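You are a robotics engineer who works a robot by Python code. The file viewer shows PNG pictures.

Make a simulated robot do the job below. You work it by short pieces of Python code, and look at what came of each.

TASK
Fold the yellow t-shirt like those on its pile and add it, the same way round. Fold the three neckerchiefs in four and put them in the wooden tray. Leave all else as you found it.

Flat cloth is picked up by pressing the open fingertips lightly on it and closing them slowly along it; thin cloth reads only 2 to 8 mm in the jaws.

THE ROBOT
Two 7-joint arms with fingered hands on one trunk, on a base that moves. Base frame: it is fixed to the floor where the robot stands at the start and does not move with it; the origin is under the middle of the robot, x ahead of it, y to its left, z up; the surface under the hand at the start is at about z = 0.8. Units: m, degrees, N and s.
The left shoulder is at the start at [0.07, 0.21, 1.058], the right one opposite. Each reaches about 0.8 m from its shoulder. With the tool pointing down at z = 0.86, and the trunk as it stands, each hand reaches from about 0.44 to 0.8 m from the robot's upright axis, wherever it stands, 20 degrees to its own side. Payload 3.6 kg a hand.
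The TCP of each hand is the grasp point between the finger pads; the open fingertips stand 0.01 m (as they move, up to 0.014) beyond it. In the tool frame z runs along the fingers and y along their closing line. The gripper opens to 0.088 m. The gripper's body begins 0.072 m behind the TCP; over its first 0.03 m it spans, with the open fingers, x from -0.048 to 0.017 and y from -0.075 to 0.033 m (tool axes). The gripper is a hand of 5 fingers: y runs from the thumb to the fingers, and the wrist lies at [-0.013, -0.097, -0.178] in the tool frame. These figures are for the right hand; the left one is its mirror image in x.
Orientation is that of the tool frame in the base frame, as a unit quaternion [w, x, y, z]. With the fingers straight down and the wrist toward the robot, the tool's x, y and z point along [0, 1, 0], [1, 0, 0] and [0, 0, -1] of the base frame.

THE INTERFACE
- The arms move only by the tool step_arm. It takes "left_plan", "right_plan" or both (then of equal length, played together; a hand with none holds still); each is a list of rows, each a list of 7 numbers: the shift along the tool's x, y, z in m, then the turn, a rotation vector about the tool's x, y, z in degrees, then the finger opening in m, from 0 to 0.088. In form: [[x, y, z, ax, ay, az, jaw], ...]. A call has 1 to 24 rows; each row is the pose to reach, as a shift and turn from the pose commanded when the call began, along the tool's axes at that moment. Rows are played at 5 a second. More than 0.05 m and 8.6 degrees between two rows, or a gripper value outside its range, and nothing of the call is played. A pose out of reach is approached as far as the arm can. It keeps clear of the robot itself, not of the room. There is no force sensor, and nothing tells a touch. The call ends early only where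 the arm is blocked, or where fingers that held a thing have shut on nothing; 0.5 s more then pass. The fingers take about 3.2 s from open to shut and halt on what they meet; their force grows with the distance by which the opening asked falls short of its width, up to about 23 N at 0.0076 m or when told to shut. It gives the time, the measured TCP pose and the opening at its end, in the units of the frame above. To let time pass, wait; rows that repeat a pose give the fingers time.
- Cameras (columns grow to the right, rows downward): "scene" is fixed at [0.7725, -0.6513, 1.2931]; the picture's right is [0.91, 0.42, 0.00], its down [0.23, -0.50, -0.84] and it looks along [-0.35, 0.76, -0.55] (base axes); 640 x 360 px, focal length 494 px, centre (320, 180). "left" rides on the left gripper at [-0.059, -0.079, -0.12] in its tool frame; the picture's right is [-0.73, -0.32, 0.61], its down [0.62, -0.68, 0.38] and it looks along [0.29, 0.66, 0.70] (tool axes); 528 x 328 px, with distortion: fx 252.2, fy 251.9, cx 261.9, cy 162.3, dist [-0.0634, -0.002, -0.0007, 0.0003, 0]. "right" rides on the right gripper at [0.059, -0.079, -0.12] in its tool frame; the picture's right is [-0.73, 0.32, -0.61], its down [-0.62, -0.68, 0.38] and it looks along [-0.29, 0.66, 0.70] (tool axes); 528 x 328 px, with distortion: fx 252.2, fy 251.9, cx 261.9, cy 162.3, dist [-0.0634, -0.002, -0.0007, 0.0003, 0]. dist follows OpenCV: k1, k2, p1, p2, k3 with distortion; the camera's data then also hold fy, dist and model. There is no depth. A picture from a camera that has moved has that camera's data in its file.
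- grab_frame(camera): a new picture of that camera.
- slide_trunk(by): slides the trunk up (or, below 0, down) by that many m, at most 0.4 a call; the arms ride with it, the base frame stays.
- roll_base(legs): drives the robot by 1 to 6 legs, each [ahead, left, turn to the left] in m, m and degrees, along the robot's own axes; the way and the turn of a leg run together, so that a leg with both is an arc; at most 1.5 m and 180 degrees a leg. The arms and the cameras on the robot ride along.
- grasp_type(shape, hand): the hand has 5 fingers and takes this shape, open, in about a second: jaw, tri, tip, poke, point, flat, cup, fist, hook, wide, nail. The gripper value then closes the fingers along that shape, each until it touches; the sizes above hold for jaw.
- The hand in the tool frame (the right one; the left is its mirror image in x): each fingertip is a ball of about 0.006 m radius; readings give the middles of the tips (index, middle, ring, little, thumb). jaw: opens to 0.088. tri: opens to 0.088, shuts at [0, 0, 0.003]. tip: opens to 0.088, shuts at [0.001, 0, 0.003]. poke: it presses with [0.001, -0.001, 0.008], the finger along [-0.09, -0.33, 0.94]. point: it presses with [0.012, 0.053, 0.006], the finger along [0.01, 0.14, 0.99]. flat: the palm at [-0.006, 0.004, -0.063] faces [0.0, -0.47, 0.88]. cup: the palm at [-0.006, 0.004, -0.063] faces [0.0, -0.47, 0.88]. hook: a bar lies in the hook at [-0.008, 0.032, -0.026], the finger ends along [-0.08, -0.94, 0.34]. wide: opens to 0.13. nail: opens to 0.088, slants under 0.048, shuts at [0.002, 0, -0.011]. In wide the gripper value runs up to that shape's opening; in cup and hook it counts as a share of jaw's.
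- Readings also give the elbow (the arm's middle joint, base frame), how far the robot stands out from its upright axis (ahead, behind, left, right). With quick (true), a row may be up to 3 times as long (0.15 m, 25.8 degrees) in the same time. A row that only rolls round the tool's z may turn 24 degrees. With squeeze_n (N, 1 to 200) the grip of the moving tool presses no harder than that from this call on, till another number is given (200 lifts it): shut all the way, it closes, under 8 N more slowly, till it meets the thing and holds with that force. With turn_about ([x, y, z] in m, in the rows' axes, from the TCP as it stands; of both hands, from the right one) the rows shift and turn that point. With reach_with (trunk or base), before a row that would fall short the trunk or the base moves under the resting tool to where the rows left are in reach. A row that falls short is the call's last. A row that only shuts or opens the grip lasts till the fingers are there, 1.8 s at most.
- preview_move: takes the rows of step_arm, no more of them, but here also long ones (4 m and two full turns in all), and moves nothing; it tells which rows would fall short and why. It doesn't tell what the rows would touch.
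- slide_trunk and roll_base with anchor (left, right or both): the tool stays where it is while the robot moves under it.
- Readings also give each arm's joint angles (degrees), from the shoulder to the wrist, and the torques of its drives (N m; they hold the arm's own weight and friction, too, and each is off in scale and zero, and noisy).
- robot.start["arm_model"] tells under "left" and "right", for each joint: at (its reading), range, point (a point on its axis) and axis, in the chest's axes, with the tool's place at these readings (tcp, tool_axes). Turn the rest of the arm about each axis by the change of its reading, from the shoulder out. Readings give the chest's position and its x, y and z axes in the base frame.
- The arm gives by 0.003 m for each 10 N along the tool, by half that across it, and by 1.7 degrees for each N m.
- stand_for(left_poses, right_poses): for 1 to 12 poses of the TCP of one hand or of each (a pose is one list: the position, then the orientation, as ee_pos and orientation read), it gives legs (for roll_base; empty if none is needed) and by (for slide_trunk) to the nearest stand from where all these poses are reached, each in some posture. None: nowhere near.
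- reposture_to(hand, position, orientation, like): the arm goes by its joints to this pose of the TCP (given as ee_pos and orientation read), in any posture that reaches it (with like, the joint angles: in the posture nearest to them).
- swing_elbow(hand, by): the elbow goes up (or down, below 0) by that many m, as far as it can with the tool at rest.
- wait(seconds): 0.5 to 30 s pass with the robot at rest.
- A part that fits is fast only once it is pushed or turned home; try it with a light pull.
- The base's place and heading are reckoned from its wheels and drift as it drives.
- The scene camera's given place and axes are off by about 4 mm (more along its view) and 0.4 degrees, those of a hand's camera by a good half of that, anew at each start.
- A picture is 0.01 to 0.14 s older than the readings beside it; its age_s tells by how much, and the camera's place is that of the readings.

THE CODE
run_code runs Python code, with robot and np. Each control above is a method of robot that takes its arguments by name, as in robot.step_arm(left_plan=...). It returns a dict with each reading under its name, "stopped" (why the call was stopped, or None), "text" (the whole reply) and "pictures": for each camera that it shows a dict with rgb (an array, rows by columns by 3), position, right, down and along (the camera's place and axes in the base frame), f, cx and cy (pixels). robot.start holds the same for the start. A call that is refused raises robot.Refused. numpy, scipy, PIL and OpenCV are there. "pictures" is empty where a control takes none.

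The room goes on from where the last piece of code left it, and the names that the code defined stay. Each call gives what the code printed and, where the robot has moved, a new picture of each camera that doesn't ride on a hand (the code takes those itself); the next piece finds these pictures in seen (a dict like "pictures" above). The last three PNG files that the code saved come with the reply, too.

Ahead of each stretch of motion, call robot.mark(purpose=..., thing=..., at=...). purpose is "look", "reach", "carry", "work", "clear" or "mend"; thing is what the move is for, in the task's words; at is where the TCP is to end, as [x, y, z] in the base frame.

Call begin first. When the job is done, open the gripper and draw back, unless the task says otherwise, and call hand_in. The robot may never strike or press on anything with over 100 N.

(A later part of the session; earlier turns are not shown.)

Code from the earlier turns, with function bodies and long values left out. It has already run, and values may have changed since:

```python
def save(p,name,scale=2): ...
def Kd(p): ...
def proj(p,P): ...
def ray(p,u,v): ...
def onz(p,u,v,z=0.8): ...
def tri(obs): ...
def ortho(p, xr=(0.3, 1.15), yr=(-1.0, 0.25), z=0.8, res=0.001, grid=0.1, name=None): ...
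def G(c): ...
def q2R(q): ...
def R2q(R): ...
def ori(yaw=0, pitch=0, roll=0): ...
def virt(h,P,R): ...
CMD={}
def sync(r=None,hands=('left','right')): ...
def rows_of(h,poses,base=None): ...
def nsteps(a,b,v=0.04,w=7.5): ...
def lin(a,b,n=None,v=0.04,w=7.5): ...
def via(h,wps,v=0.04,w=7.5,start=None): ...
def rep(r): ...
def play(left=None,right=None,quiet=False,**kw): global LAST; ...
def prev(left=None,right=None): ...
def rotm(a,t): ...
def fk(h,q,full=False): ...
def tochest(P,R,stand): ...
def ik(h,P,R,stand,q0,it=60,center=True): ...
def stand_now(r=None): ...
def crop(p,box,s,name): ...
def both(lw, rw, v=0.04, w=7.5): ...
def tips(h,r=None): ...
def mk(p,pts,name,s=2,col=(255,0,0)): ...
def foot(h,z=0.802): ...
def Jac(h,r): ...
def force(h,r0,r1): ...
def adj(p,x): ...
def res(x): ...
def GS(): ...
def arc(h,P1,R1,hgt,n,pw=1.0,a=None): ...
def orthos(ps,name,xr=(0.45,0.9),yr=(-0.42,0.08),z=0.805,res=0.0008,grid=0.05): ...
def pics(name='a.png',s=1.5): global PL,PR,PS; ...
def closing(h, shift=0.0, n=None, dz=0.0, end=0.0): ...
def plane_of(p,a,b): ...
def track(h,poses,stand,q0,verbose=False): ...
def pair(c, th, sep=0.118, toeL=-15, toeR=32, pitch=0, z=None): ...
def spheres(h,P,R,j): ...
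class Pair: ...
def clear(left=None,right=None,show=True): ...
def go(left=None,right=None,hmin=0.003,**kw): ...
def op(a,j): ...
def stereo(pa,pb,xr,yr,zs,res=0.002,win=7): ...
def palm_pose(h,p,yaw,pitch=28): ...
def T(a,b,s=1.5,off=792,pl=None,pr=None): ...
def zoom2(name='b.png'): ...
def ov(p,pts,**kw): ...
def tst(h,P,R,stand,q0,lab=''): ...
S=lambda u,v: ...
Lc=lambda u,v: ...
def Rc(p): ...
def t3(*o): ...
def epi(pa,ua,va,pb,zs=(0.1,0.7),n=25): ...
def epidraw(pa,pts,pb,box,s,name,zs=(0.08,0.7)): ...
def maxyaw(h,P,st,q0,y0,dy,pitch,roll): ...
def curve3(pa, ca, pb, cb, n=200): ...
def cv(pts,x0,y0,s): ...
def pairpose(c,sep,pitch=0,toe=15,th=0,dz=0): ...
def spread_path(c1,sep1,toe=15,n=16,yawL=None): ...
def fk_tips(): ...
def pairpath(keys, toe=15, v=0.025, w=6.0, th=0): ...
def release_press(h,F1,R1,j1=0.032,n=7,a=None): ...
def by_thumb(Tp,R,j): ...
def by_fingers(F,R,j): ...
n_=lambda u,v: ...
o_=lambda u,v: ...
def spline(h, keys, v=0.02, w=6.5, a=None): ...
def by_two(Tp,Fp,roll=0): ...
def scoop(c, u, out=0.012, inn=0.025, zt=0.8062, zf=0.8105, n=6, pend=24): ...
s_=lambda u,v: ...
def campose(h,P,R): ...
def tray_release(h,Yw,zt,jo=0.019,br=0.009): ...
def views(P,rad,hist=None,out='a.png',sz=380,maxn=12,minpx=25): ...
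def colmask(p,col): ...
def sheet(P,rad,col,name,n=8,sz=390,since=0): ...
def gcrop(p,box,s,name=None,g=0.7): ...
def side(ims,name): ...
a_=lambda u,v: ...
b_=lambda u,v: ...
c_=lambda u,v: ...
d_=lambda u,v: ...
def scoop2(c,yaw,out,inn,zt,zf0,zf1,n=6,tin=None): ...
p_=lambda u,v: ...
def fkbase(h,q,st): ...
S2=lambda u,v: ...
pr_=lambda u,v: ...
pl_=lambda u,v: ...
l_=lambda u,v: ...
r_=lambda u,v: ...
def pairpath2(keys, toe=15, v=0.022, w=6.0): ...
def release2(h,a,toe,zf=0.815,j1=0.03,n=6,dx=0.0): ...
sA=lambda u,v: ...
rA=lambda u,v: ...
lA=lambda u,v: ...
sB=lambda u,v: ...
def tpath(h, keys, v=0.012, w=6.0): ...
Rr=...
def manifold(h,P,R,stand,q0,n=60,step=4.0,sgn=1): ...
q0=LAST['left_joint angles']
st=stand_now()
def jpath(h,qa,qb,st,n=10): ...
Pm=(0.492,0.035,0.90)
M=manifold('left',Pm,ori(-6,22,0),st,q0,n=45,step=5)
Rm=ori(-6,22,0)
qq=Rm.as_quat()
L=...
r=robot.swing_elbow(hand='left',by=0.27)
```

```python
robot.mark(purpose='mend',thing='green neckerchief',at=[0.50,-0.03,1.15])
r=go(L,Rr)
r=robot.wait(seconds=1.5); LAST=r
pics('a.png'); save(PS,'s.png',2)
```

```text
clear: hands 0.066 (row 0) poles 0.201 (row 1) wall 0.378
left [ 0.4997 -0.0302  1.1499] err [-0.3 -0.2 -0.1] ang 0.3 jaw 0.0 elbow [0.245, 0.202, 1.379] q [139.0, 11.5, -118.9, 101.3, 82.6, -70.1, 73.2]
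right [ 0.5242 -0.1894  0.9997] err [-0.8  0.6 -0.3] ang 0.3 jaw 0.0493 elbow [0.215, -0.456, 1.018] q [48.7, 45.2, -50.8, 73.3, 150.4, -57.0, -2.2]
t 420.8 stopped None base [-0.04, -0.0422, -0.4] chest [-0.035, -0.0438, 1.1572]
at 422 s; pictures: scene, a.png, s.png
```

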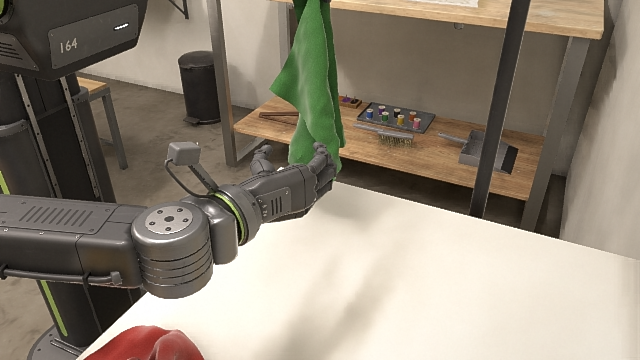

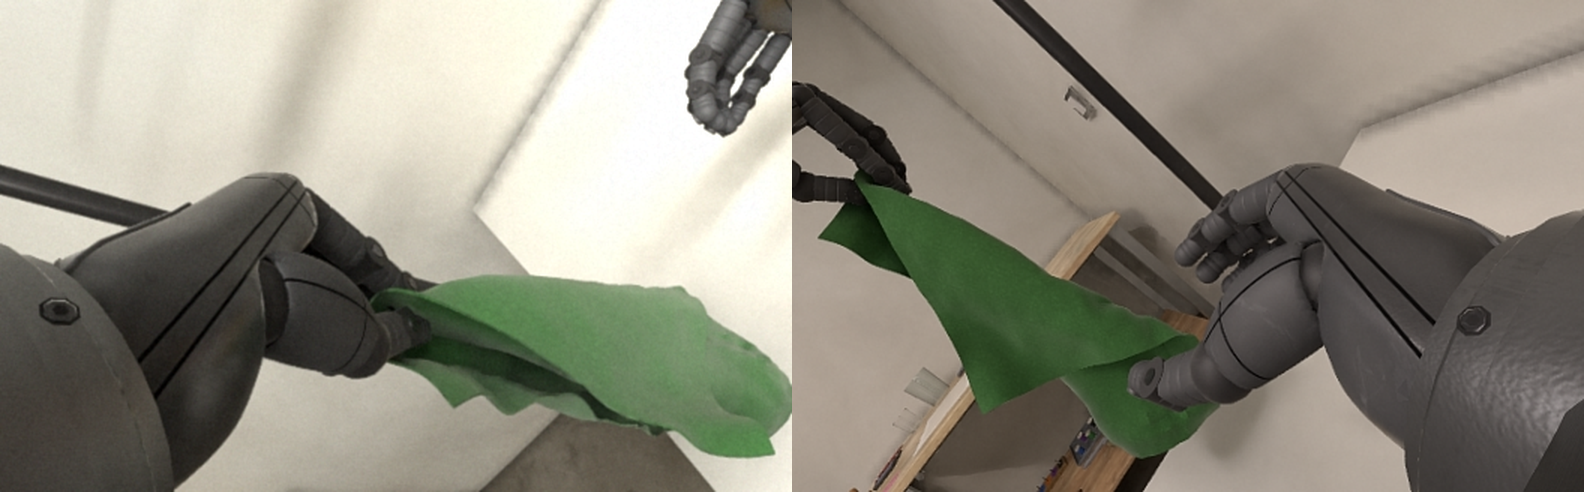

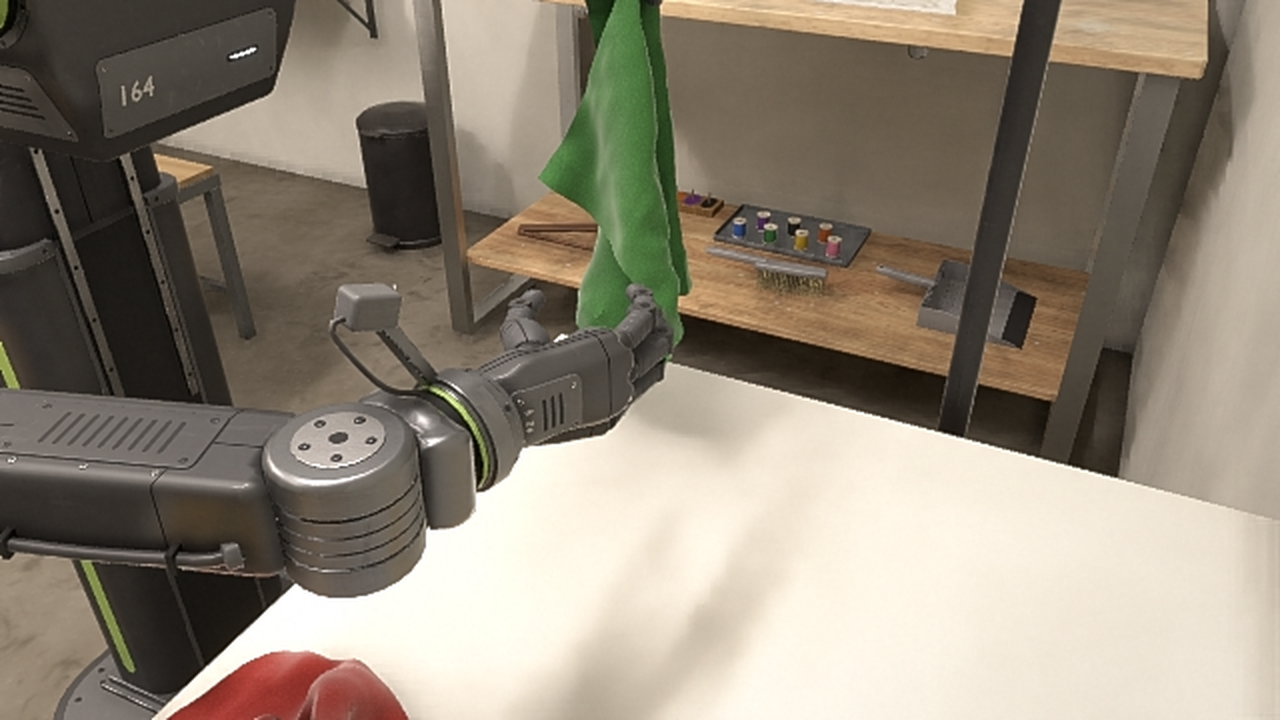

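```python
N=t3(pl_(774,455),pr_(984,414),S2(539,178)); print('N',N)
print(T((774,455),(984,414)),t3(pr_(984,414),S2(539,178)))
# top edge from grip to N
ca=[((u-792)/1.5,v/1.5) for u,v in[(870,205),(905,265),(935,315),(958,352),(972,385),(984,414)]]
cb=[(u/2,v/2) for u,v in[(612,5),(597,50),(580,105),(560,145),(539,178)]]
for o in curve3(PR,ca,PS,cb): print(o)
ca=[((u-792)/1.5,v/1.5) for u,v in[(1020,395),(1060,378),(1110,362),(1160,342)]]
cb=[(u/2,v/2) for u,v in[(539,178),(570,200),(597,222),(615,260),(640,295)]]
print()
for o in curve3(PR,ca,PS,cb): print(o)
print('B',T((456,408),(818,238)))
```

```text
N (array([ 0.4211, -0.0546,  1.0117]), 0.0037)
(array([ 0.4222, -0.0536,  1.0124]), 0.0025) (array([ 0.4277, -0.0687,  1.0162]), 0.0013)
(array([ 0.4888, -0.0815,  1.1367]), 0.0, 20)
(array([ 0.4739, -0.0742,  1.1039]), 0.0, 67)
(array([ 0.46  , -0.0665,  1.0741]), 0.0, 102)
(array([ 0.4524, -0.0805,  1.051 ]), 0.0, 148)
(array([ 0.4429, -0.0864,  1.034 ]), 0.0, 184)
(array([ 0.4277, -0.0687,  1.0162]), 0.0013, 199)

(array([ 0.4474, -0.0638,  1.0032]), 0.0001, 46)
(array([ 0.4687, -0.0593,  0.987 ]), 0.0001, 99)
(array([ 0.496 , -0.0848,  0.9733]), 0.0001, 149)
(array([ 0.5236, -0.1016,  0.9594]), 0.0004, 199)
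B (array([ 0.4521, -0.0385,  1.156 ]), 0.0021)
at 422 s; pictures: none, as the robot has not moved
```

```python
P0=CMD['left'][0]; Q0=CMD['right'][0]
for PLt,oL,PRt,oR in[((0.56,-0.02,1.15),(38,8,18),(0.50,-0.155,1.07),(-28,0,68)),((0.54,-0.02,1.14),(38,8,18),(0.48,-0.155,1.06),(-28,0,68))]:
    L=spline('left',[(P0,(-10,10,20),0),(PLt,oL,0)],v=0.018,w=4)
    Rr=spline('right',[(Q0,(22,0,88),0.05),(PRt,oR,0.04)],v=0.02,w=4)
    print(len(L),len(Rr)); clear(L,Rr); prev(L,Rr)
    for h,pl in(('left',L),('right',Rr)): track(h,pl[::4]+pl[-1:],stand_now(),LAST[h+'_joint angles'],True)
    Rg=ori(*oR); G_=[(np.array(PRt)+Rg.apply([0,0,0.10]),Rg,0.03)]; clear(L[-1:],G_)
```

```text
15 16
clear: hands 0.110 (row 15) poles 0.160 (row 14) wall 0.375
left hand would fall short: row 14, 15, 16 (row 14: the arm would meet the robot's body; short by 0.006 m and 5.0 degrees; the last pose is in reach with the trunk moved by 0.1 m; with reach_with the robot looks for a place from which the rows are in reach)
right hand would fall short: row 15, 16 (row 15: joint 3, 5 at its end (1 is at the shoulder); short by 0.005 m and 3.0 degrees; another posture of the arm reaches the last pose; with reach_with the robot looks for a place from which the rows are in reach)
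left fingertips at the last pose, as now bent (base frame): [[0.566, -0.021, 1.145], [0.555, -0.012, 1.149], [0.544, -0.005, 1.157], [0.539, 0.003, 1.17], [0.557, -0.021, 1.148]]
right fingertips at the last pose, as now bent (base frame): [[0.528, -0.164, 1.073], [0.527, -0.17, 1.061], [0.523, -0.177, 1.049], [0.518, -0.19, 1.041], [0.473, -0.138, 1.068]]
  [ 0.503 -0.029  1.15 ] [ 137.   10. -118.   99.   83.  -73.   74.] e0.000 a0.0 m8
  [ 0.519 -0.027  1.15 ] [ 138.    3. -123.   89.   90.  -76.   78.] e0.000 a0.0 m5
  [ 0.537 -0.024  1.15 ] [ 137.   -6. -130.   75.  100.  -81.   80.] e0.000 a0.0 m0
  [ 0.553 -0.021  1.15 ] [ 137.  -18. -147.   60.  120.  -81.   77.] e0.001 a0.3 m0
  [ 0.56 -0.02  1.15] [ 137.  -17. -147.   61.  120.  -81.   81.] e0.010 a3.3 m0
  [ 0.524 -0.188  1.003] [ 35.  33. -21.  77. 121. -65.  13.] e0.000 a0.0 m16
  [ 0.518 -0.18   1.02 ] [ 27.  36. -16.  95. 105. -51.  29.] e0.000 a0.0 m30
  [ 0.511 -0.17   1.04 ] [ 26.  46. -22. 112.  76. -36.  63.] e0.000 a0.0 m32
  [ 0.504 -0.161  1.059] [ 26.  42. -21. 125.  41. -49.  94.] e0.000 a0.0 m19
  [ 0.5   -0.155  1.07 ] [ 32.  42. -27. 130.  28. -61. 108.] e0.000 a0.0 m14
clear: hands 0.092 (row 0) poles 0.160 (row 0) wall 0.375
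15 16
clear: hands 0.110 (row 15) poles 0.177 (row 14) wall 0.381
left hand would fall short: row 14, 15, 16 (row 14: the arm would meet the robot's body; short by 0.003 m and 3.0 degrees; the last pose is in reach with the trunk moved by 0.1 m; with reach_with the robot looks for a place from which the rows are in reach)
left fingertips at the last pose, as now bent (base frame): [[0.546, -0.021, 1.135], [0.535, -0.012, 1.139], [0.524, -0.005, 1.147], [0.518, 0.003, 1.16], [0.537, -0.021, 1.138]]
right fingertips at the last pose, as now bent (base frame): [[0.508, -0.164, 1.064], [0.507, -0.17, 1.051], [0.503, -0.177, 1.039], [0.498, -0.19, 1.031], [0.453, -0.138, 1.058]]
  [ 0.502 -0.029  1.149] [ 137.   10. -118.   99.   83.  -72.   74.] e0.000 a0.0 m9
  [ 0.512 -0.027  1.147] [ 138.    3. -123.   91.   90.  -76.   79.] e0.000 a0.0 m5
  [ 0.525 -0.024  1.144] [ 138.   -5. -129.   79.  100.  -81.   82.] e0.000 a0.0 m0
  [ 0.536 -0.021  1.141] [ 139.  -16. -144.   66.  118.  -81.   82.] e0.000 a0.0 m0
  [ 0.54 -0.02  1.14] [ 139.  -18. -147.   65.  122.  -81.   84.] e0.006 a1.9 m0
  [ 0.523 -0.188  1.003] [ 35.  34. -21.  77. 121. -65.  13.] e0.000 a0.0 m16
  [ 0.512 -0.18   1.017] [ 26.  37. -16.  96. 105. -50.  29.] e0.000 a0.0 m31
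  [ 0.499 -0.17   1.034] [ 23.  46. -21. 114.  75. -35.  63.] e0.000 a0.0 m30
  [ 0.487 -0.161  1.05 ] [ 22.  42. -19. 128.  40. -49.  94.] e0.000 a0.0 m16
  [ 0.48  -0.155  1.06 ] [ 26.  42. -24. 134.  26. -62. 107.] e0.000 a0.0 m10
clear: hands 0.092 (row 0) poles 0.177 (row 0) wall 0.395
at 422 s; pictures: scene
```

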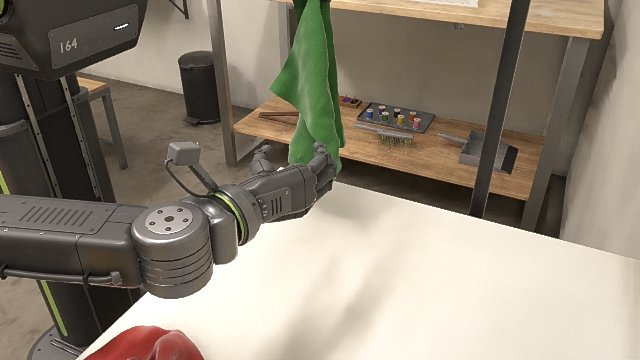

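```python
for PLt,oL,PRt,oR in[((0.54,0.02,1.12),(36,8,16),(0.48,-0.115,1.04),(-30,0,68))]:
    L=spline('left',[(P0,(-10,10,20),0),(PLt,oL,0)],v=0.018,w=4.5)
    Rr=spline('right',[(Q0,(22,0,88),0.05),((0.49,-0.165,1.025),(-10,0,76),0.044),(PRt,oR,0.04)],v=0.02,w=4.5)
    print(len(L),len(Rr)); clear(L,Rr); prev(L,Rr)
    for h,pl in(('left',L),('right',Rr)): track(h,pl[::4]+pl[-1:],stand_now(),LAST[h+'_joint angles'],True)
    Rg=ori(*oR); G_=[(np.array(PRt)+Rg.apply([0,0,0.10]),Rg,0.03)]; clear(L[-1:],G_)
```

```text
13 15
clear: hands 0.109 (row 14) poles 0.160 (row 12) wall 0.383
right hand would fall short: row 14, 15 (row 14: joint 3, 5 at its end (1 is at the shoulder); short by 0.008 m and 3.0 degrees; another posture of the arm reaches the last pose; with reach_with the robot looks for a place from which the rows are in reach)
left fingertips at the last pose, as now bent (base frame): [[0.546, 0.018, 1.115], [0.536, 0.028, 1.119], [0.525, 0.036, 1.126], [0.519, 0.044, 1.139], [0.537, 0.019, 1.118]]
right fingertips at the last pose, as now bent (base frame): [[0.508, -0.126, 1.043], [0.506, -0.131, 1.03], [0.502, -0.138, 1.019], [0.497, -0.15, 1.011], [0.454, -0.097, 1.038]]
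  [ 0.502 -0.027  1.148] [ 137.   11. -118.   99.   83.  -73.   74.] e0.000 a0.0 m8
  [ 0.515 -0.012  1.139] [ 138.    5. -124.   93.   89.  -76.   81.] e0.000 a0.0 m5
  [0.529 0.006 1.129] [ 137.   -0. -130.   83.   97.  -80.   87.] e0.000 a0.0 m1
  [0.54 0.02 1.12] [ 137.   -7. -140.   74.  109.  -81.   90.] e0.000 a0.0 m0
  [0.54 0.02 1.12] [ 137.   -7. -140.   74.  109.  -81.   90.] e0.000 a0.0 m0
  [ 0.521 -0.19   1.002] [ 34.  34. -20.  77. 121. -64.  13.] e0.000 a0.0 m17
  [ 0.504 -0.182  1.013] [ 23.  38. -14.  99. 103. -48.  31.] e0.000 a0.0 m33
  [ 0.49  -0.165  1.025] [ 19.  45. -20. 119.  64. -35.  72.] e0.000 a0.0 m25
  [ 0.482 -0.133  1.036] [ 20.  34. -22. 131.  26. -57.  98.] e0.000 a0.0 m13
  [ 0.48  -0.115  1.04 ] [ 24.  30. -28. 133.  14. -67. 105.] e0.000 a0.0 m11
clear: hands 0.089 (row 0) poles 0.160 (row 0) wall 0.397
at 422 s; pictures: scene
```

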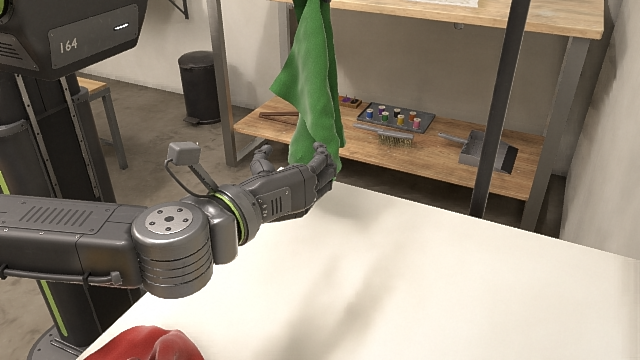

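```python
PLt,oL=(0.54,0.02,1.12),(36,8,16)
L=spline('left',[(P0,(-10,10,20),0),(PLt,oL,0)],v=0.018,w=4.5)
for oR in[(-25,0,68),(-18,0,68),(-25,0,58),(-25,0,80),(-25,12,68)]:
    Rg=ori(*oR); Gp=np.array([0.525,-0.03,1.01]); PRt=Gp-Rg.apply([0,0,0.09])
    Rr=spline('right',[(Q0,(22,0,88),0.05),(PRt,oR,0.04)],v=0.02,w=4.5)
    ex=lin(Rr[-1],(Gp,Rg,0.03),n=4); ex+=lin(ex[-1],(np.array([0.47,-0.12,1.08]),ori(15,0,0),0),n=10)
    print(oR,PRt.round(3)); t=robot.preview_move(right_plan=rows_of('right',(Rr[::2]+ex)[:24]))['text']; print(len(Rr[::2]),t.split('\n')[0])
```

```text
(-25, 0, 68) [ 0.49  -0.106  1.044]
7 right hand would fall short: row 8, 9, 10, 11, 12, 13, 14, 15, 16, 17, 18, 19, 20, 21 (row 8: joint 3, 5 at its end (1 is at the shoulder); short by 0.026 m and 3.0 degrees; the last pose is in reach with the trunk moved by 0.1 m; with reach_with the robot looks for a place from which the rows are in reach)
(-18, 0, 68) [ 0.499 -0.109  1.044]
6 right hand would fall short: row 11, 12, 13, 14, 15, 16, 17, 18, 19, 20 (row 11: joint 3, 5 at its end (1 is at the shoulder); short by 0.006 m and 4.0 degrees; the last pose is in reach with the trunk moved by 0.1 m; with reach_with the robot looks for a place from which the rows are in reach)
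(-25, 0, 58) [ 0.493 -0.099  1.058]
8 right hand would fall short: row 20, 21, 22 (row 20: the arm would meet the other arm; short by 0.011 m and 6.0 degrees; the last pose is in reach with the trunk moved by 0.1 m; with reach_with the robot looks for a place from which the rows are in reach)
(-25, 0, 80) [ 0.488 -0.11   1.026]
7 right hand would fall short: row 13, 14, 15, 16, 17, 18, 19, 20, 21 (row 13: joint 3, 5 at its end (1 is at the shoulder); short by 0.009 m and 7.0 degrees; the last pose is in reach with the trunk moved by 0.1 m; with reach_with the robot looks for a place from which the rows are in reach)
(-25, 12, 68) [ 0.483 -0.103  1.043]
7 right hand would fall short: row 8, 9, 10, 11, 12, 13, 14, 15, 16, 17, 18, 19, 20, 21 (row 8: joint 3, 5 at its end (1 is at the shoulder); short by 0.005 m and 1.0 degrees; the last pose is in reach with the trunk moved by 0.1 m; with reach_with the robot looks for a place from which the rows are in reach)
at 422 s; pictures: scene
```

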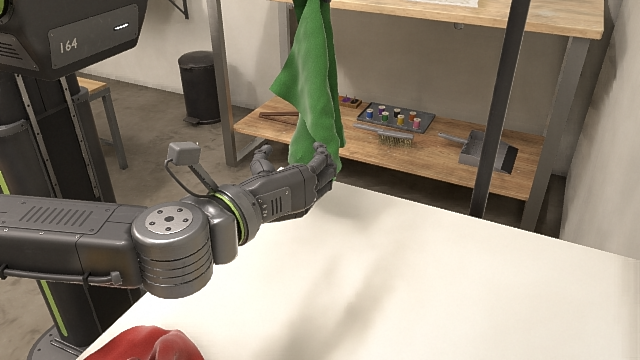

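```python
oR=(-25,0,58); PRt=np.array([0.490,-0.110,1.055])
Rr=spline('right',[(Q0,(22,0,88),0.05),((0.497,-0.165,1.035),(-6,0,70),0.044),(PRt,oR,0.04)],v=0.02,w=4.5)
robot.mark(purpose='mend',thing='green neckerchief',at=list(PRt))
r=go(L,Rr)
r=robot.wait(seconds=1.0); LAST=r
pics('a.png'); save(PS,'s.png',2)
```

```text
clear: hands 0.071 (row 14) poles 0.160 (row 12) wall 0.382
left [0.5396 0.0201 1.1202] err [-0.4  0.1  0.2] ang 0.2 jaw 0.0 elbow [0.253, 0.109, 1.365] q [137.5, -7.1, -140.2, 75.4, 109.4, -81.0, 89.8]
right [ 0.4897 -0.1096  1.0548] err [-0.3  0.4 -0.2] ang 0.2 jaw 0.0406 elbow [0.227, -0.477, 1.081] q [65.9, 51.2, -66.8, 130.0, 28.2, -62.1, 128.4]
t 426.1 stopped None base [-0.04, -0.0422, -0.4] chest [-0.0351, -0.0438, 1.1574]
at 428 s; pictures: scene, a.png, s.png
```

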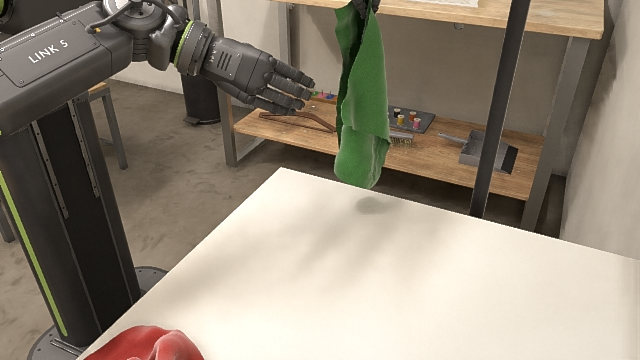

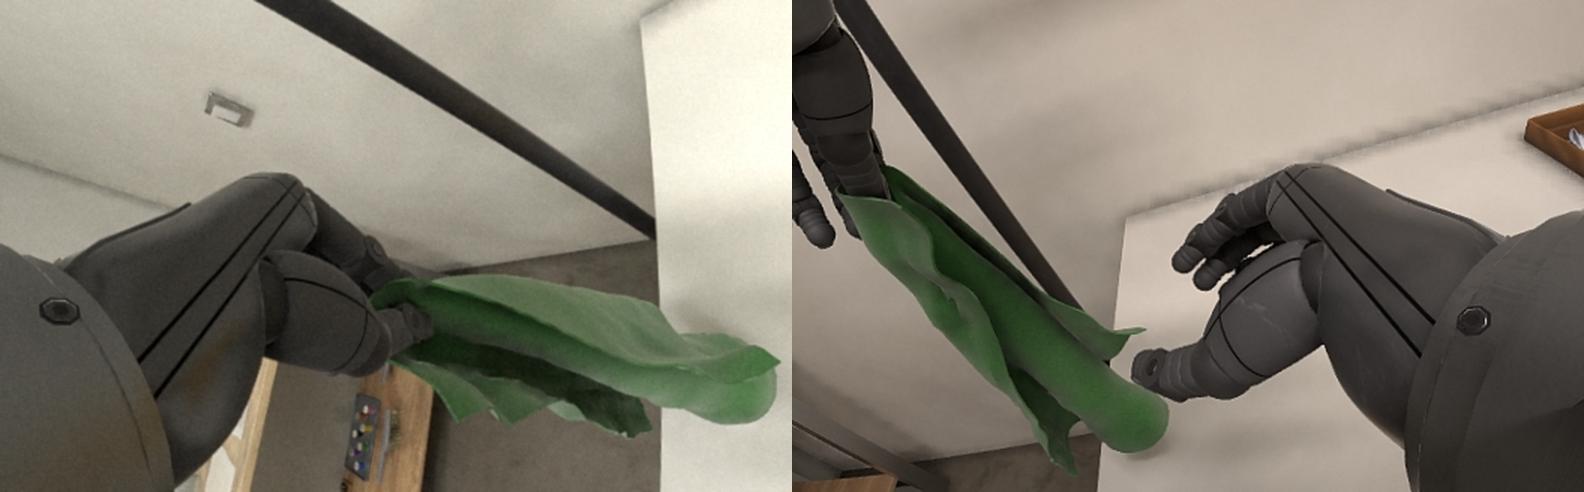

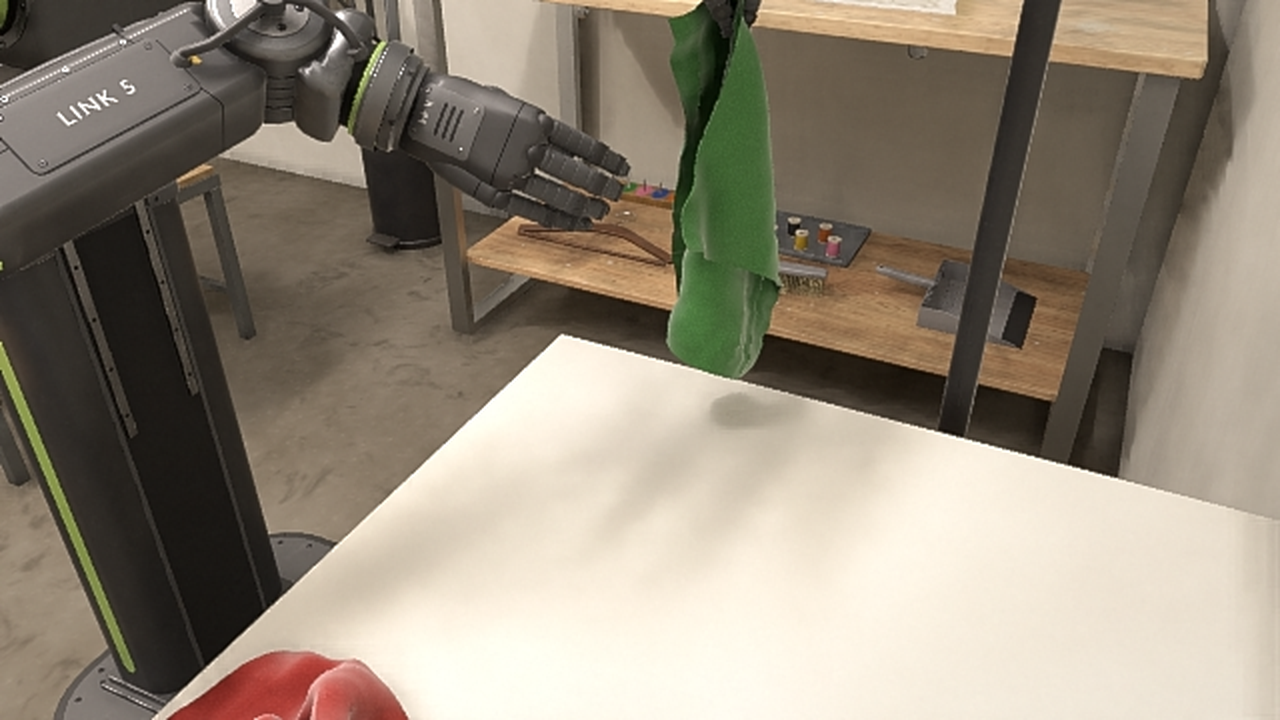

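```python
old=(PL,PR,PS); pics('a.png')
side([gcrop(PL,(240,160,528,300),3),gcrop(PR,(40,90,270,320),3.2)],'b.png')
gcrop(PS,(310,0,410,200),4,'c.png')
print([np.abs(a['rgb'].astype(float)-b['rgb']).mean() for a,b in zip(old,(PL,PR,PS))])
```

```text
[np.float64(6.481376262626263), np.float64(1.2111280487804879), np.float64(1.0678530092592593)]
at 428 s; pictures: a.png, b.png, c.png
```

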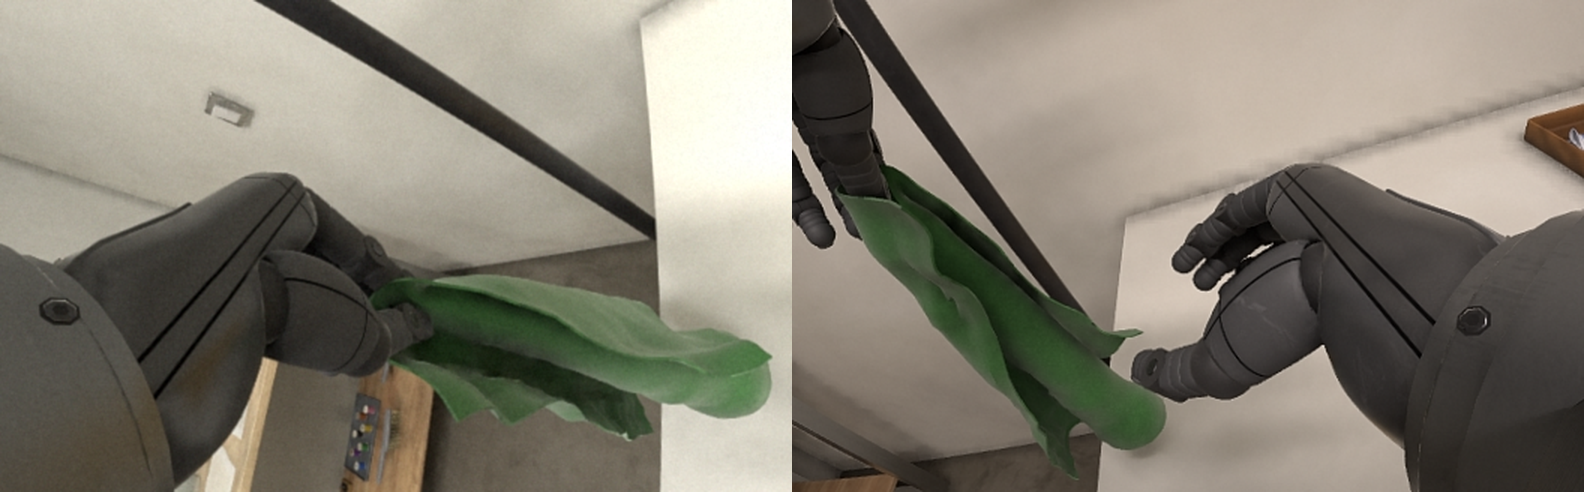

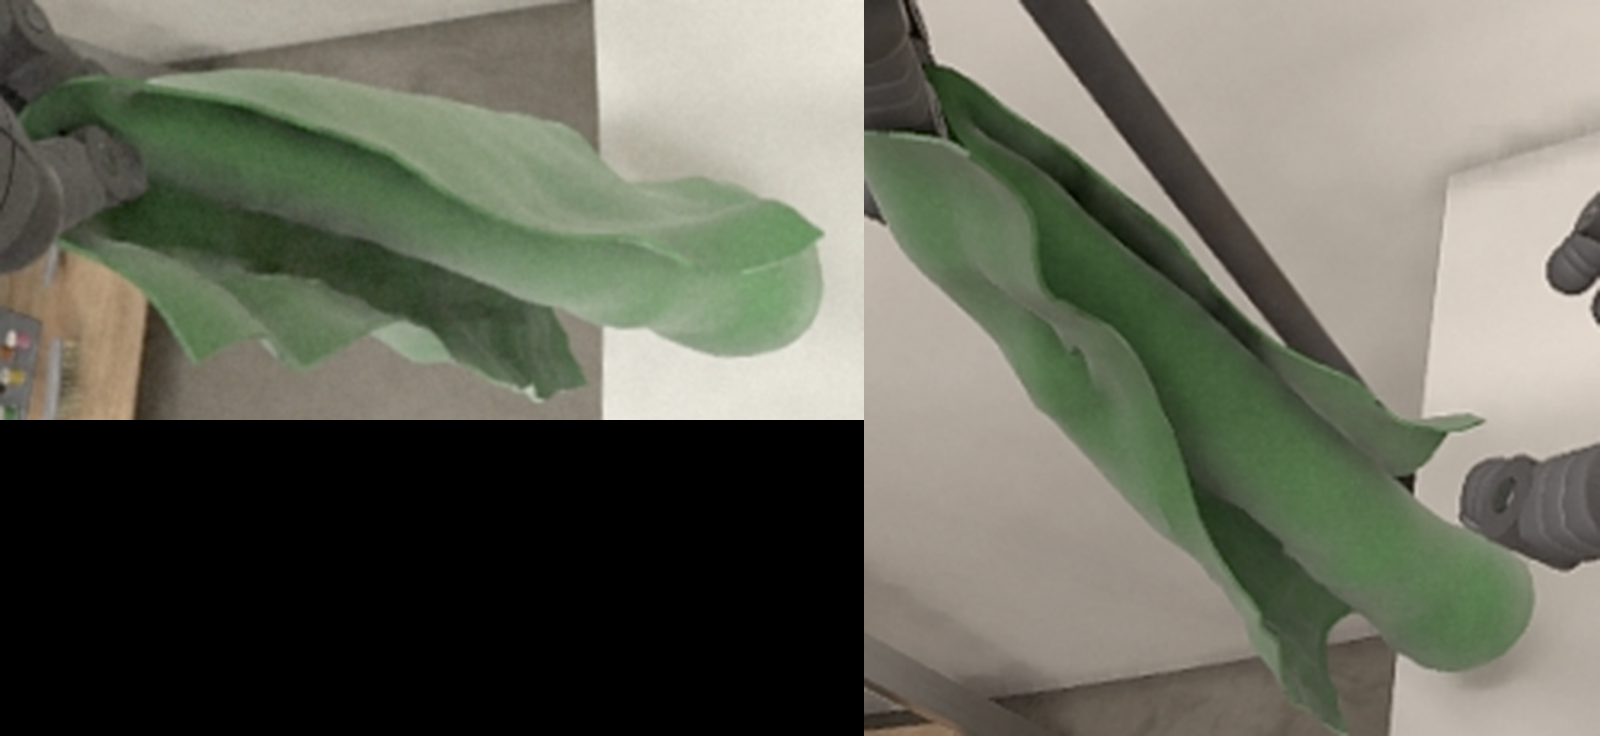

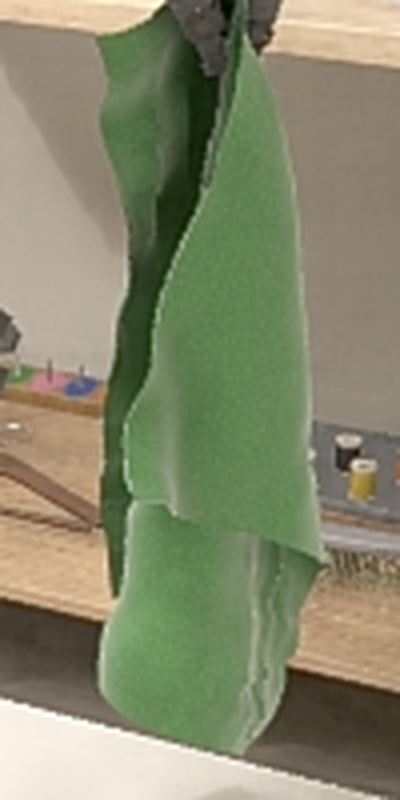

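```python
cl=cv([(145,88),(300,120),(390,155),(480,210),(560,236),(620,240),(690,265),(745,272),(822,233),(775,200)],240,160,3)
cr=cv([(u-864,v) for u,v in[(935,65),(1060,140),(1170,230),(1250,330),(1300,355),(1360,385),(1385,410),(1440,428),(1483,420)]],40,90,3.2)
cs=cv([(243,35),(205,195),(160,290),(150,380),(127,430),(130,500),(165,503),(180,515),(325,565)],310,0,4)
print('N',t3((PL,*cl[8]),(PR,*cr[-1])),t3((PL,*cl[8]),(PS,*cs[6])),t3((PR,*cr[-1]),(PS,*cs[6])))
for o in curve3(PR,cr,PL,cl[:9]): print('RL',o)
for o in curve3(PR,cr,PS,cs[:7]): print('RS',o)
for o in curve3(PL,cl,PS,cs[:8]): print('LS',o)
print('side',curve3(PR,cv([(1412-864,473),(1448-864,433)],40,90,3.2),PS,cs[6:]))
```

```text
N (array([ 0.5432, -0.0676,  0.9889]), 0.0011) (array([ 0.5482, -0.0628,  0.9813]), 0.005) (array([ 0.5521, -0.0639,  0.9816]), 0.0024)
RL (array([ 0.5469, -0.0069,  1.1346]), 0.0039, 0)
RL (array([ 0.5489, -0.0139,  1.1114]), 0.0002, 17)
RL (array([ 0.5438, -0.0257,  1.0833]), 0.0001, 54)
RL (array([ 0.5375, -0.0301,  1.0522]), 0.0001, 86)
RL (array([ 0.536 , -0.0382,  1.0407]), 0.0, 110)
RL (array([ 0.5339, -0.0482,  1.0264]), 0.0, 142)
RL (array([ 0.5333, -0.0502,  1.0152]), 0.0, 154)
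RL (array([ 0.5367, -0.059 ,  0.9981]), 0.0, 183)
RL (array([ 0.5432, -0.0676,  0.9889]), 0.0011, 199)
RS (array([ 5.5030e-01, -8.0000e-04,  1.1332e+00]), 0.003, 0)
RS (array([ 0.5502, -0.0131,  1.1107]), 0.0001, 14)
RS (array([ 0.5476, -0.023 ,  1.0814]), 0.0002, 33)
RS (array([ 0.5374, -0.0302,  1.0525]), 0.0002, 62)
RS (array([ 0.5373, -0.0372,  1.0397]), 0.0002, 77)
RS (array([ 0.5389, -0.0451,  1.0217]), 0.0002, 98)
RS (array([ 0.5363, -0.0484,  1.0118]), 0.0001, 116)
RS (array([ 0.537 , -0.0588,  0.9979]), 0.0001, 143)
RS (array([ 0.5471, -0.0669,  0.9845]), 0.0, 179)
LS (array([ 0.5502, -0.003 ,  1.127 ]), 0.0001, 2)
LS (array([ 0.5492, -0.0161,  1.1016]), 0.0003, 17)
LS (array([ 0.5463, -0.02  ,  1.0797]), 0.0, 29)
LS (array([ 0.5391, -0.0263,  1.059 ]), 0.0002, 47)
LS (array([ 0.5362, -0.0334,  1.0407]), 0.0, 64)
LS (array([ 0.5372, -0.0392,  1.0265]), 0.0001, 78)
LS (array([ 0.5368, -0.0337,  0.9673]), 0.0, 159)
LS (array([ 0.5344, -0.0506,  0.9859]), 0.0, 131)
LS (array([ 0.5412, -0.0695,  1.0048]), 0.0, 121)
LS (array([ 0.5515, -0.0564,  0.9796]), 0.0, 173)
side [(array([ 0.5501, -0.0337,  0.9643]), 0.0, 102), (array([ 0.5555, -0.0501,  0.973 ]), 0.0, 101)]
at 428 s; pictures: none, as the robot has not moved
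```

```python
print('tube',t3((PL,*cv([(745,290)],240,160,3)[0]),(PR,*cv([(1455-864,605)],40,90,3.2)[0])))
Rg=ori(-25,0,58); Gp=np.array([0.5408,-0.0315,1.0105]); yv=Rg.apply([0,1,0]); zv=Rg.apply([0,0,1])
Q0=CMD['right'][0]
Rr=spline('right',[(Q0,oR,0.04),(Gp+0.009*yv-0.045*zv,oR,0.04),(Gp+0.009*yv-0.002*zv,oR,0.038)],v=0.012)
robot.mark(purpose='reach',thing='green neckerchief',at=list(Gp))
r=go(None,Rr)
pics('a.png')
side([gcrop(PL,(300,160,528,310),3.5),gcrop(PR,(150,110,350,300),4)],'b.png')
```

```text
tube (array([ 0.5335, -0.0272,  0.9054]), 0.0025)
clear: hands 0.047 (row 7) poles 0.160 (row 0) wall 0.382
left [0.5397 0.0205 1.1201] err [-0.3  0.5  0.1] ang 0.2 jaw 0.0 elbow [0.253, 0.109, 1.365] q [137.5, -7.1, -140.2, 75.5, 109.3, -81.0, 89.8]
right [ 0.5471 -0.0356  1.0116] err [-1.1  1.2  0. ] ang 0.1 jaw 0.0388 elbow [0.277, -0.403, 1.049] q [64.4, 33.7, -71.2, 112.0, 19.2, -59.9, 128.3]
t 430.6 stopped None base [-0.04, -0.0422, -0.4] chest [-0.0348, -0.0434, 1.1574]
at 431 s; pictures: scene, a.png, b.png
```

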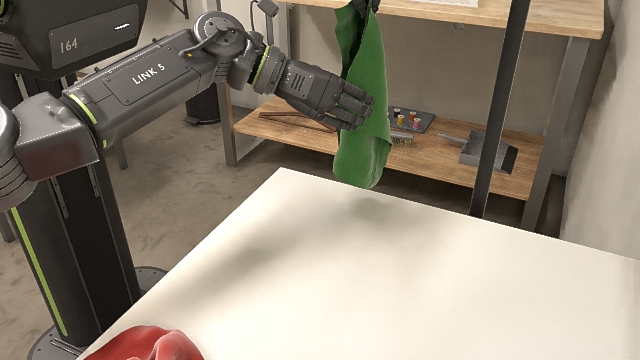

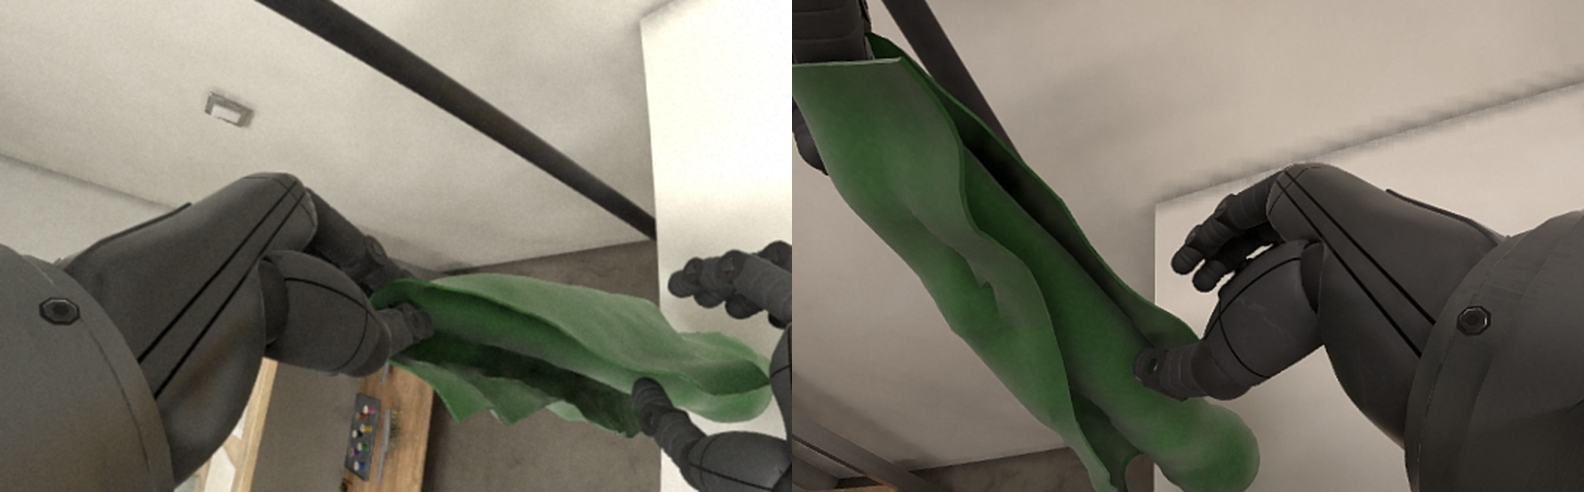

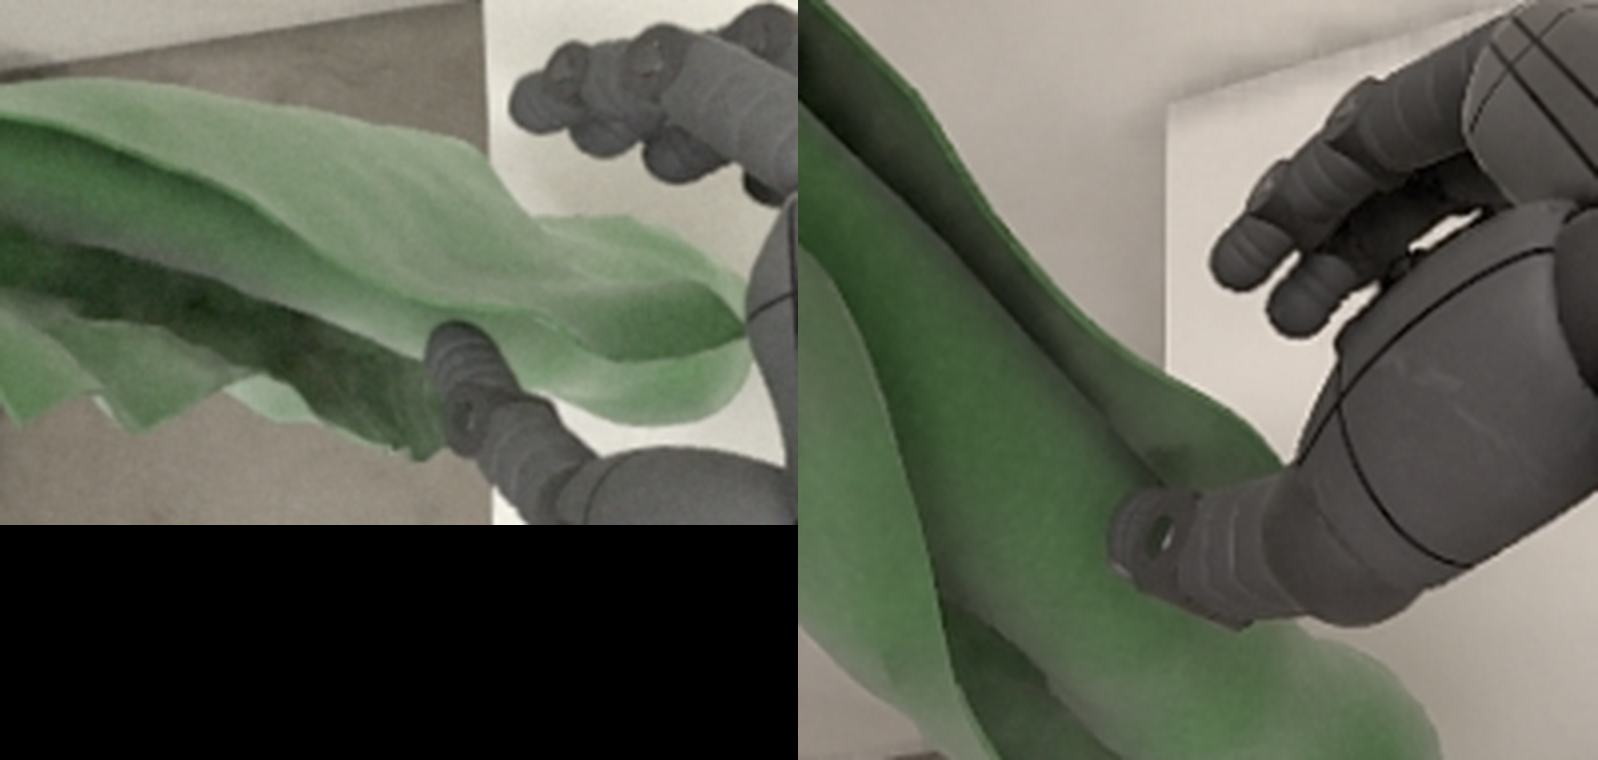

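```python
Rr=lin(CMD['right'],(Gp+0.003*yv+0.001*zv,Rg,0.0),n=8); Rr+=[Rr[-1]]*2
r=go(None,Rr)
pics('a.png'); print(r['right_fingertips'])
side([gcrop(PL,(300,160,528,310),3.5),gcrop(PR,(150,110,350,300),4)],'b.png')
```

```text
clear: hands 0.052 (row 0) poles 0.160 (row 0) wall 0.385
left [0.5397 0.0205 1.1201] err [-0.3  0.5  0.1] ang 0.2 jaw 0.0 elbow [0.253, 0.109, 1.365] q [137.5, -7.1, -140.2, 75.4, 109.3, -81.0, 89.8]
right [ 0.5436 -0.031   1.01  ] err [-0.3  1.   0. ] ang 0.1 jaw 0.0063 elbow [0.277, -0.4, 1.047] q [64.0, 33.1, -71.3, 112.4, 18.4, -60.7, 128.8]
t 434.2 stopped None base [-0.04, -0.0422, -0.4] chest [-0.0348, -0.0434, 1.1574]
[[0.0055, 0.0098, 0.0037], [-0.0093, 0.0077, 0.0024], [-0.0223, 0.0051, 0.0], [-0.0348, 0.0057, -0.0106], [0.0005, -0.0008, -0.0012]]
at 435 s; pictures: scene, a.png, b.png
```

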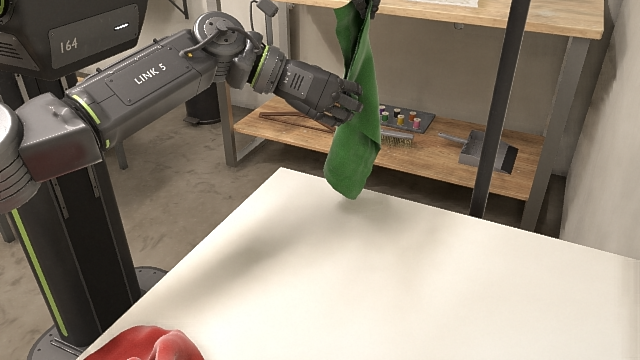

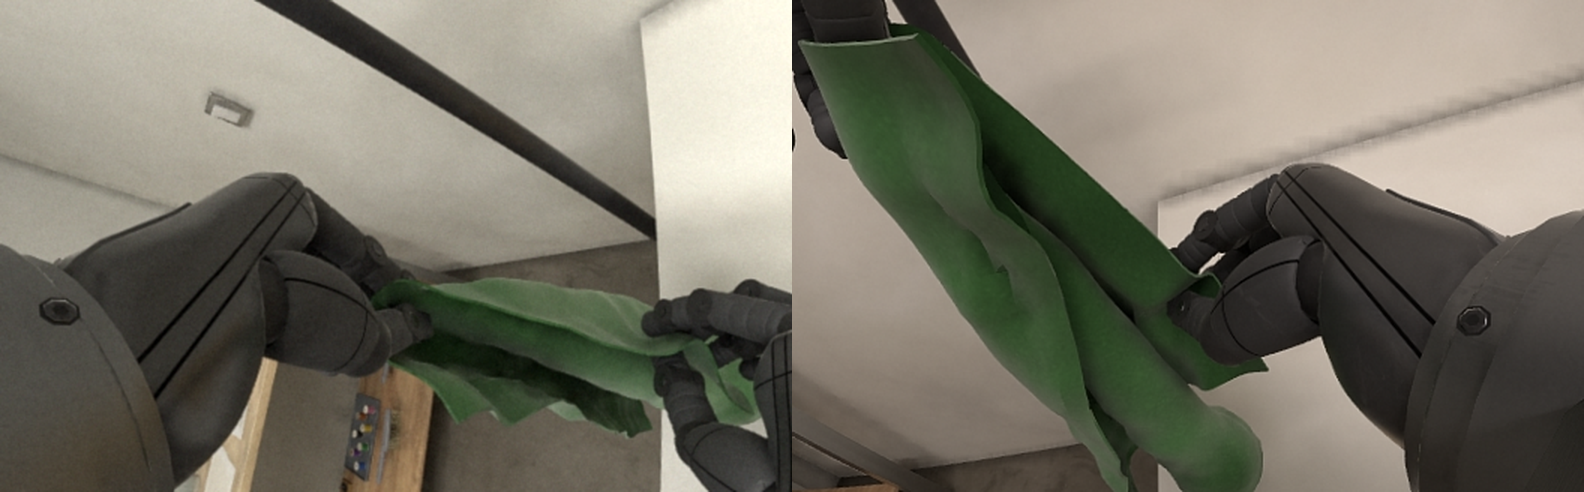

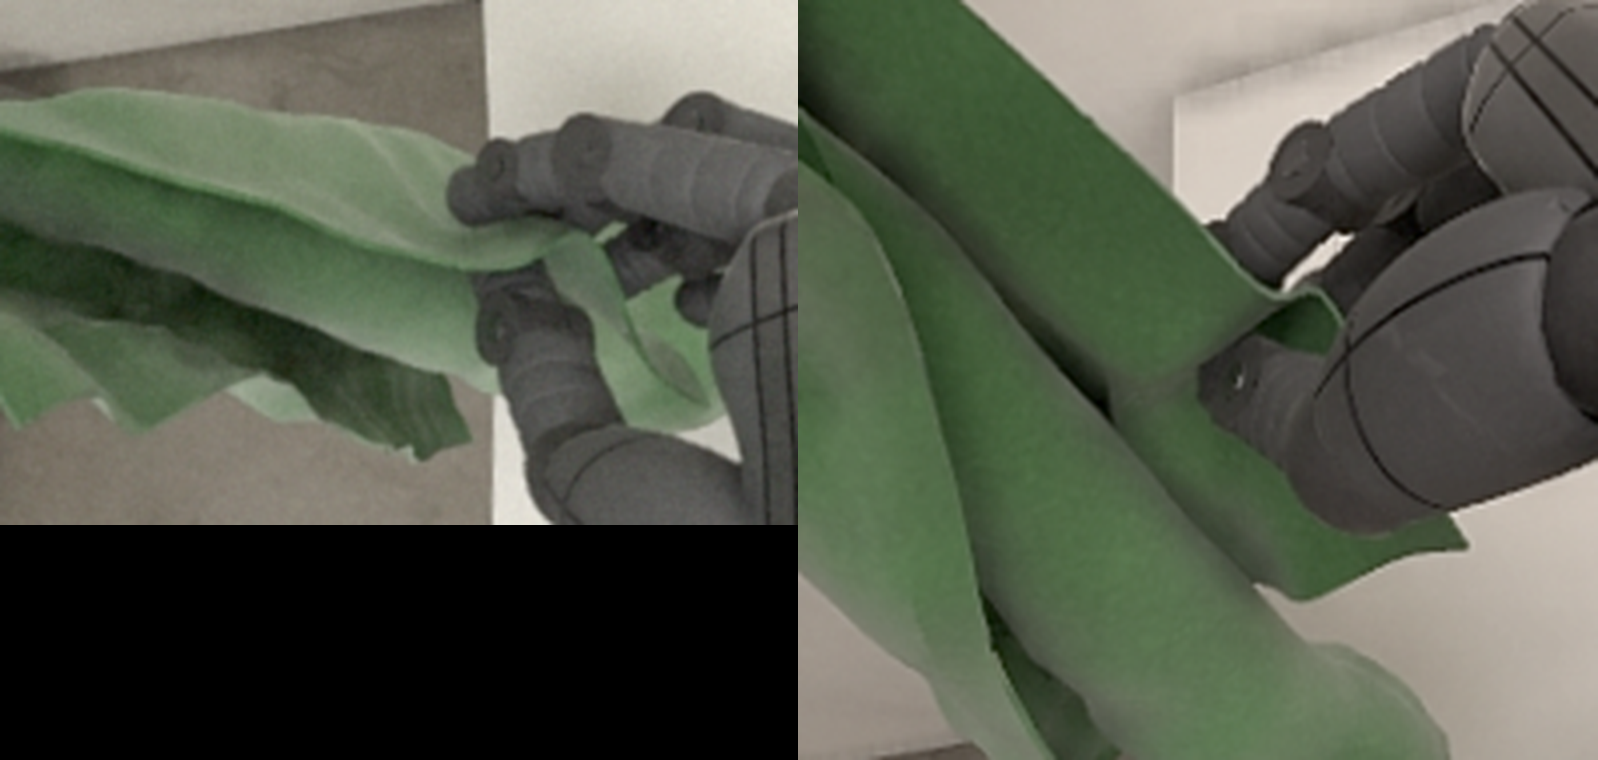

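```python
for toe in(28,):
    L,Rr=spread_path((0.465,-0.048,1.085),0.130,toe=toe,n=16)
    clear(L,Rr); prev(L,Rr)
    for h,pl in(('left',L),('right',Rr)): track(h,pl[::4]+pl[-1:],stand_now(),LAST[h+'_joint angles'],True)
    print([round(np.linalg.norm(a[0]-b[0]),3) for a,b in zip(L,Rr)])
```

```text
clear: hands 0.002 (row 8) poles 0.163 (row 0) wall 0.401
every row is in reach
left fingertips at the last pose, as now bent (base frame): [[0.466, 0.01, 1.081], [0.47, 0.024, 1.082], [0.474, 0.038, 1.085], [0.482, 0.049, 1.095], [0.462, 0.016, 1.084]]
right fingertips at the last pose, as now bent (base frame): [[0.461, -0.103, 1.083], [0.476, -0.117, 1.082], [0.477, -0.132, 1.085], [0.484, -0.143, 1.095], [0.469, -0.112, 1.087]]
  [0.535 0.021 1.119] [ 136.   -3. -135.   79.  104.  -81.   90.] e0.000 a0.0 m0
  [0.516 0.023 1.112] [ 135.   11. -125.   94.   92.  -76.   86.] e0.000 a0.0 m5
  [0.498 0.023 1.104] [ 130.   23. -117.  104.   84.  -71.   77.] e0.000 a0.0 m10
  [0.479 0.02  1.094] [ 122.   34. -107.  110.   81.  -67.   63.] e0.000 a0.0 m14
  [0.465 0.017 1.085] [ 115.   40. -100.  113.   82.  -63.   51.] e0.000 a0.0 m18
  [ 0.539 -0.038  1.014] [ 57.  32. -61. 113.  22. -63. 114.] e0.000 a0.0 m18
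  [ 0.519 -0.061  1.03 ] [ 74.  40. -74. 115.  40. -60. 101.] e0.000 a0.0 m21
  [ 0.5   -0.082  1.048] [ 92.  43. -86. 115.  58. -58.  83.] e0.000 a0.0 m23
  [ 0.48  -0.101  1.068] [105.  43. -94. 114.  73. -60.  63.] e0.000 a0.0 m21
  [ 0.465 -0.113  1.085] [114.  41. -99. 113.  82. -63.  49.] e0.000 a0.0 m18
[np.float64(0.121), np.float64(0.12), np.float64(0.119), np.float64(0.118), np.float64(0.118), np.float64(0.117), np.float64(0.118), np.float64(0.118), np.float64(0.119), np.float64(0.12), np.float64(0.121), np.float64(0.122), np.float64(0.124), np.float64(0.126), np.float64(0.128), np.float64(0.13)]
at 438 s; pictures: scene
```

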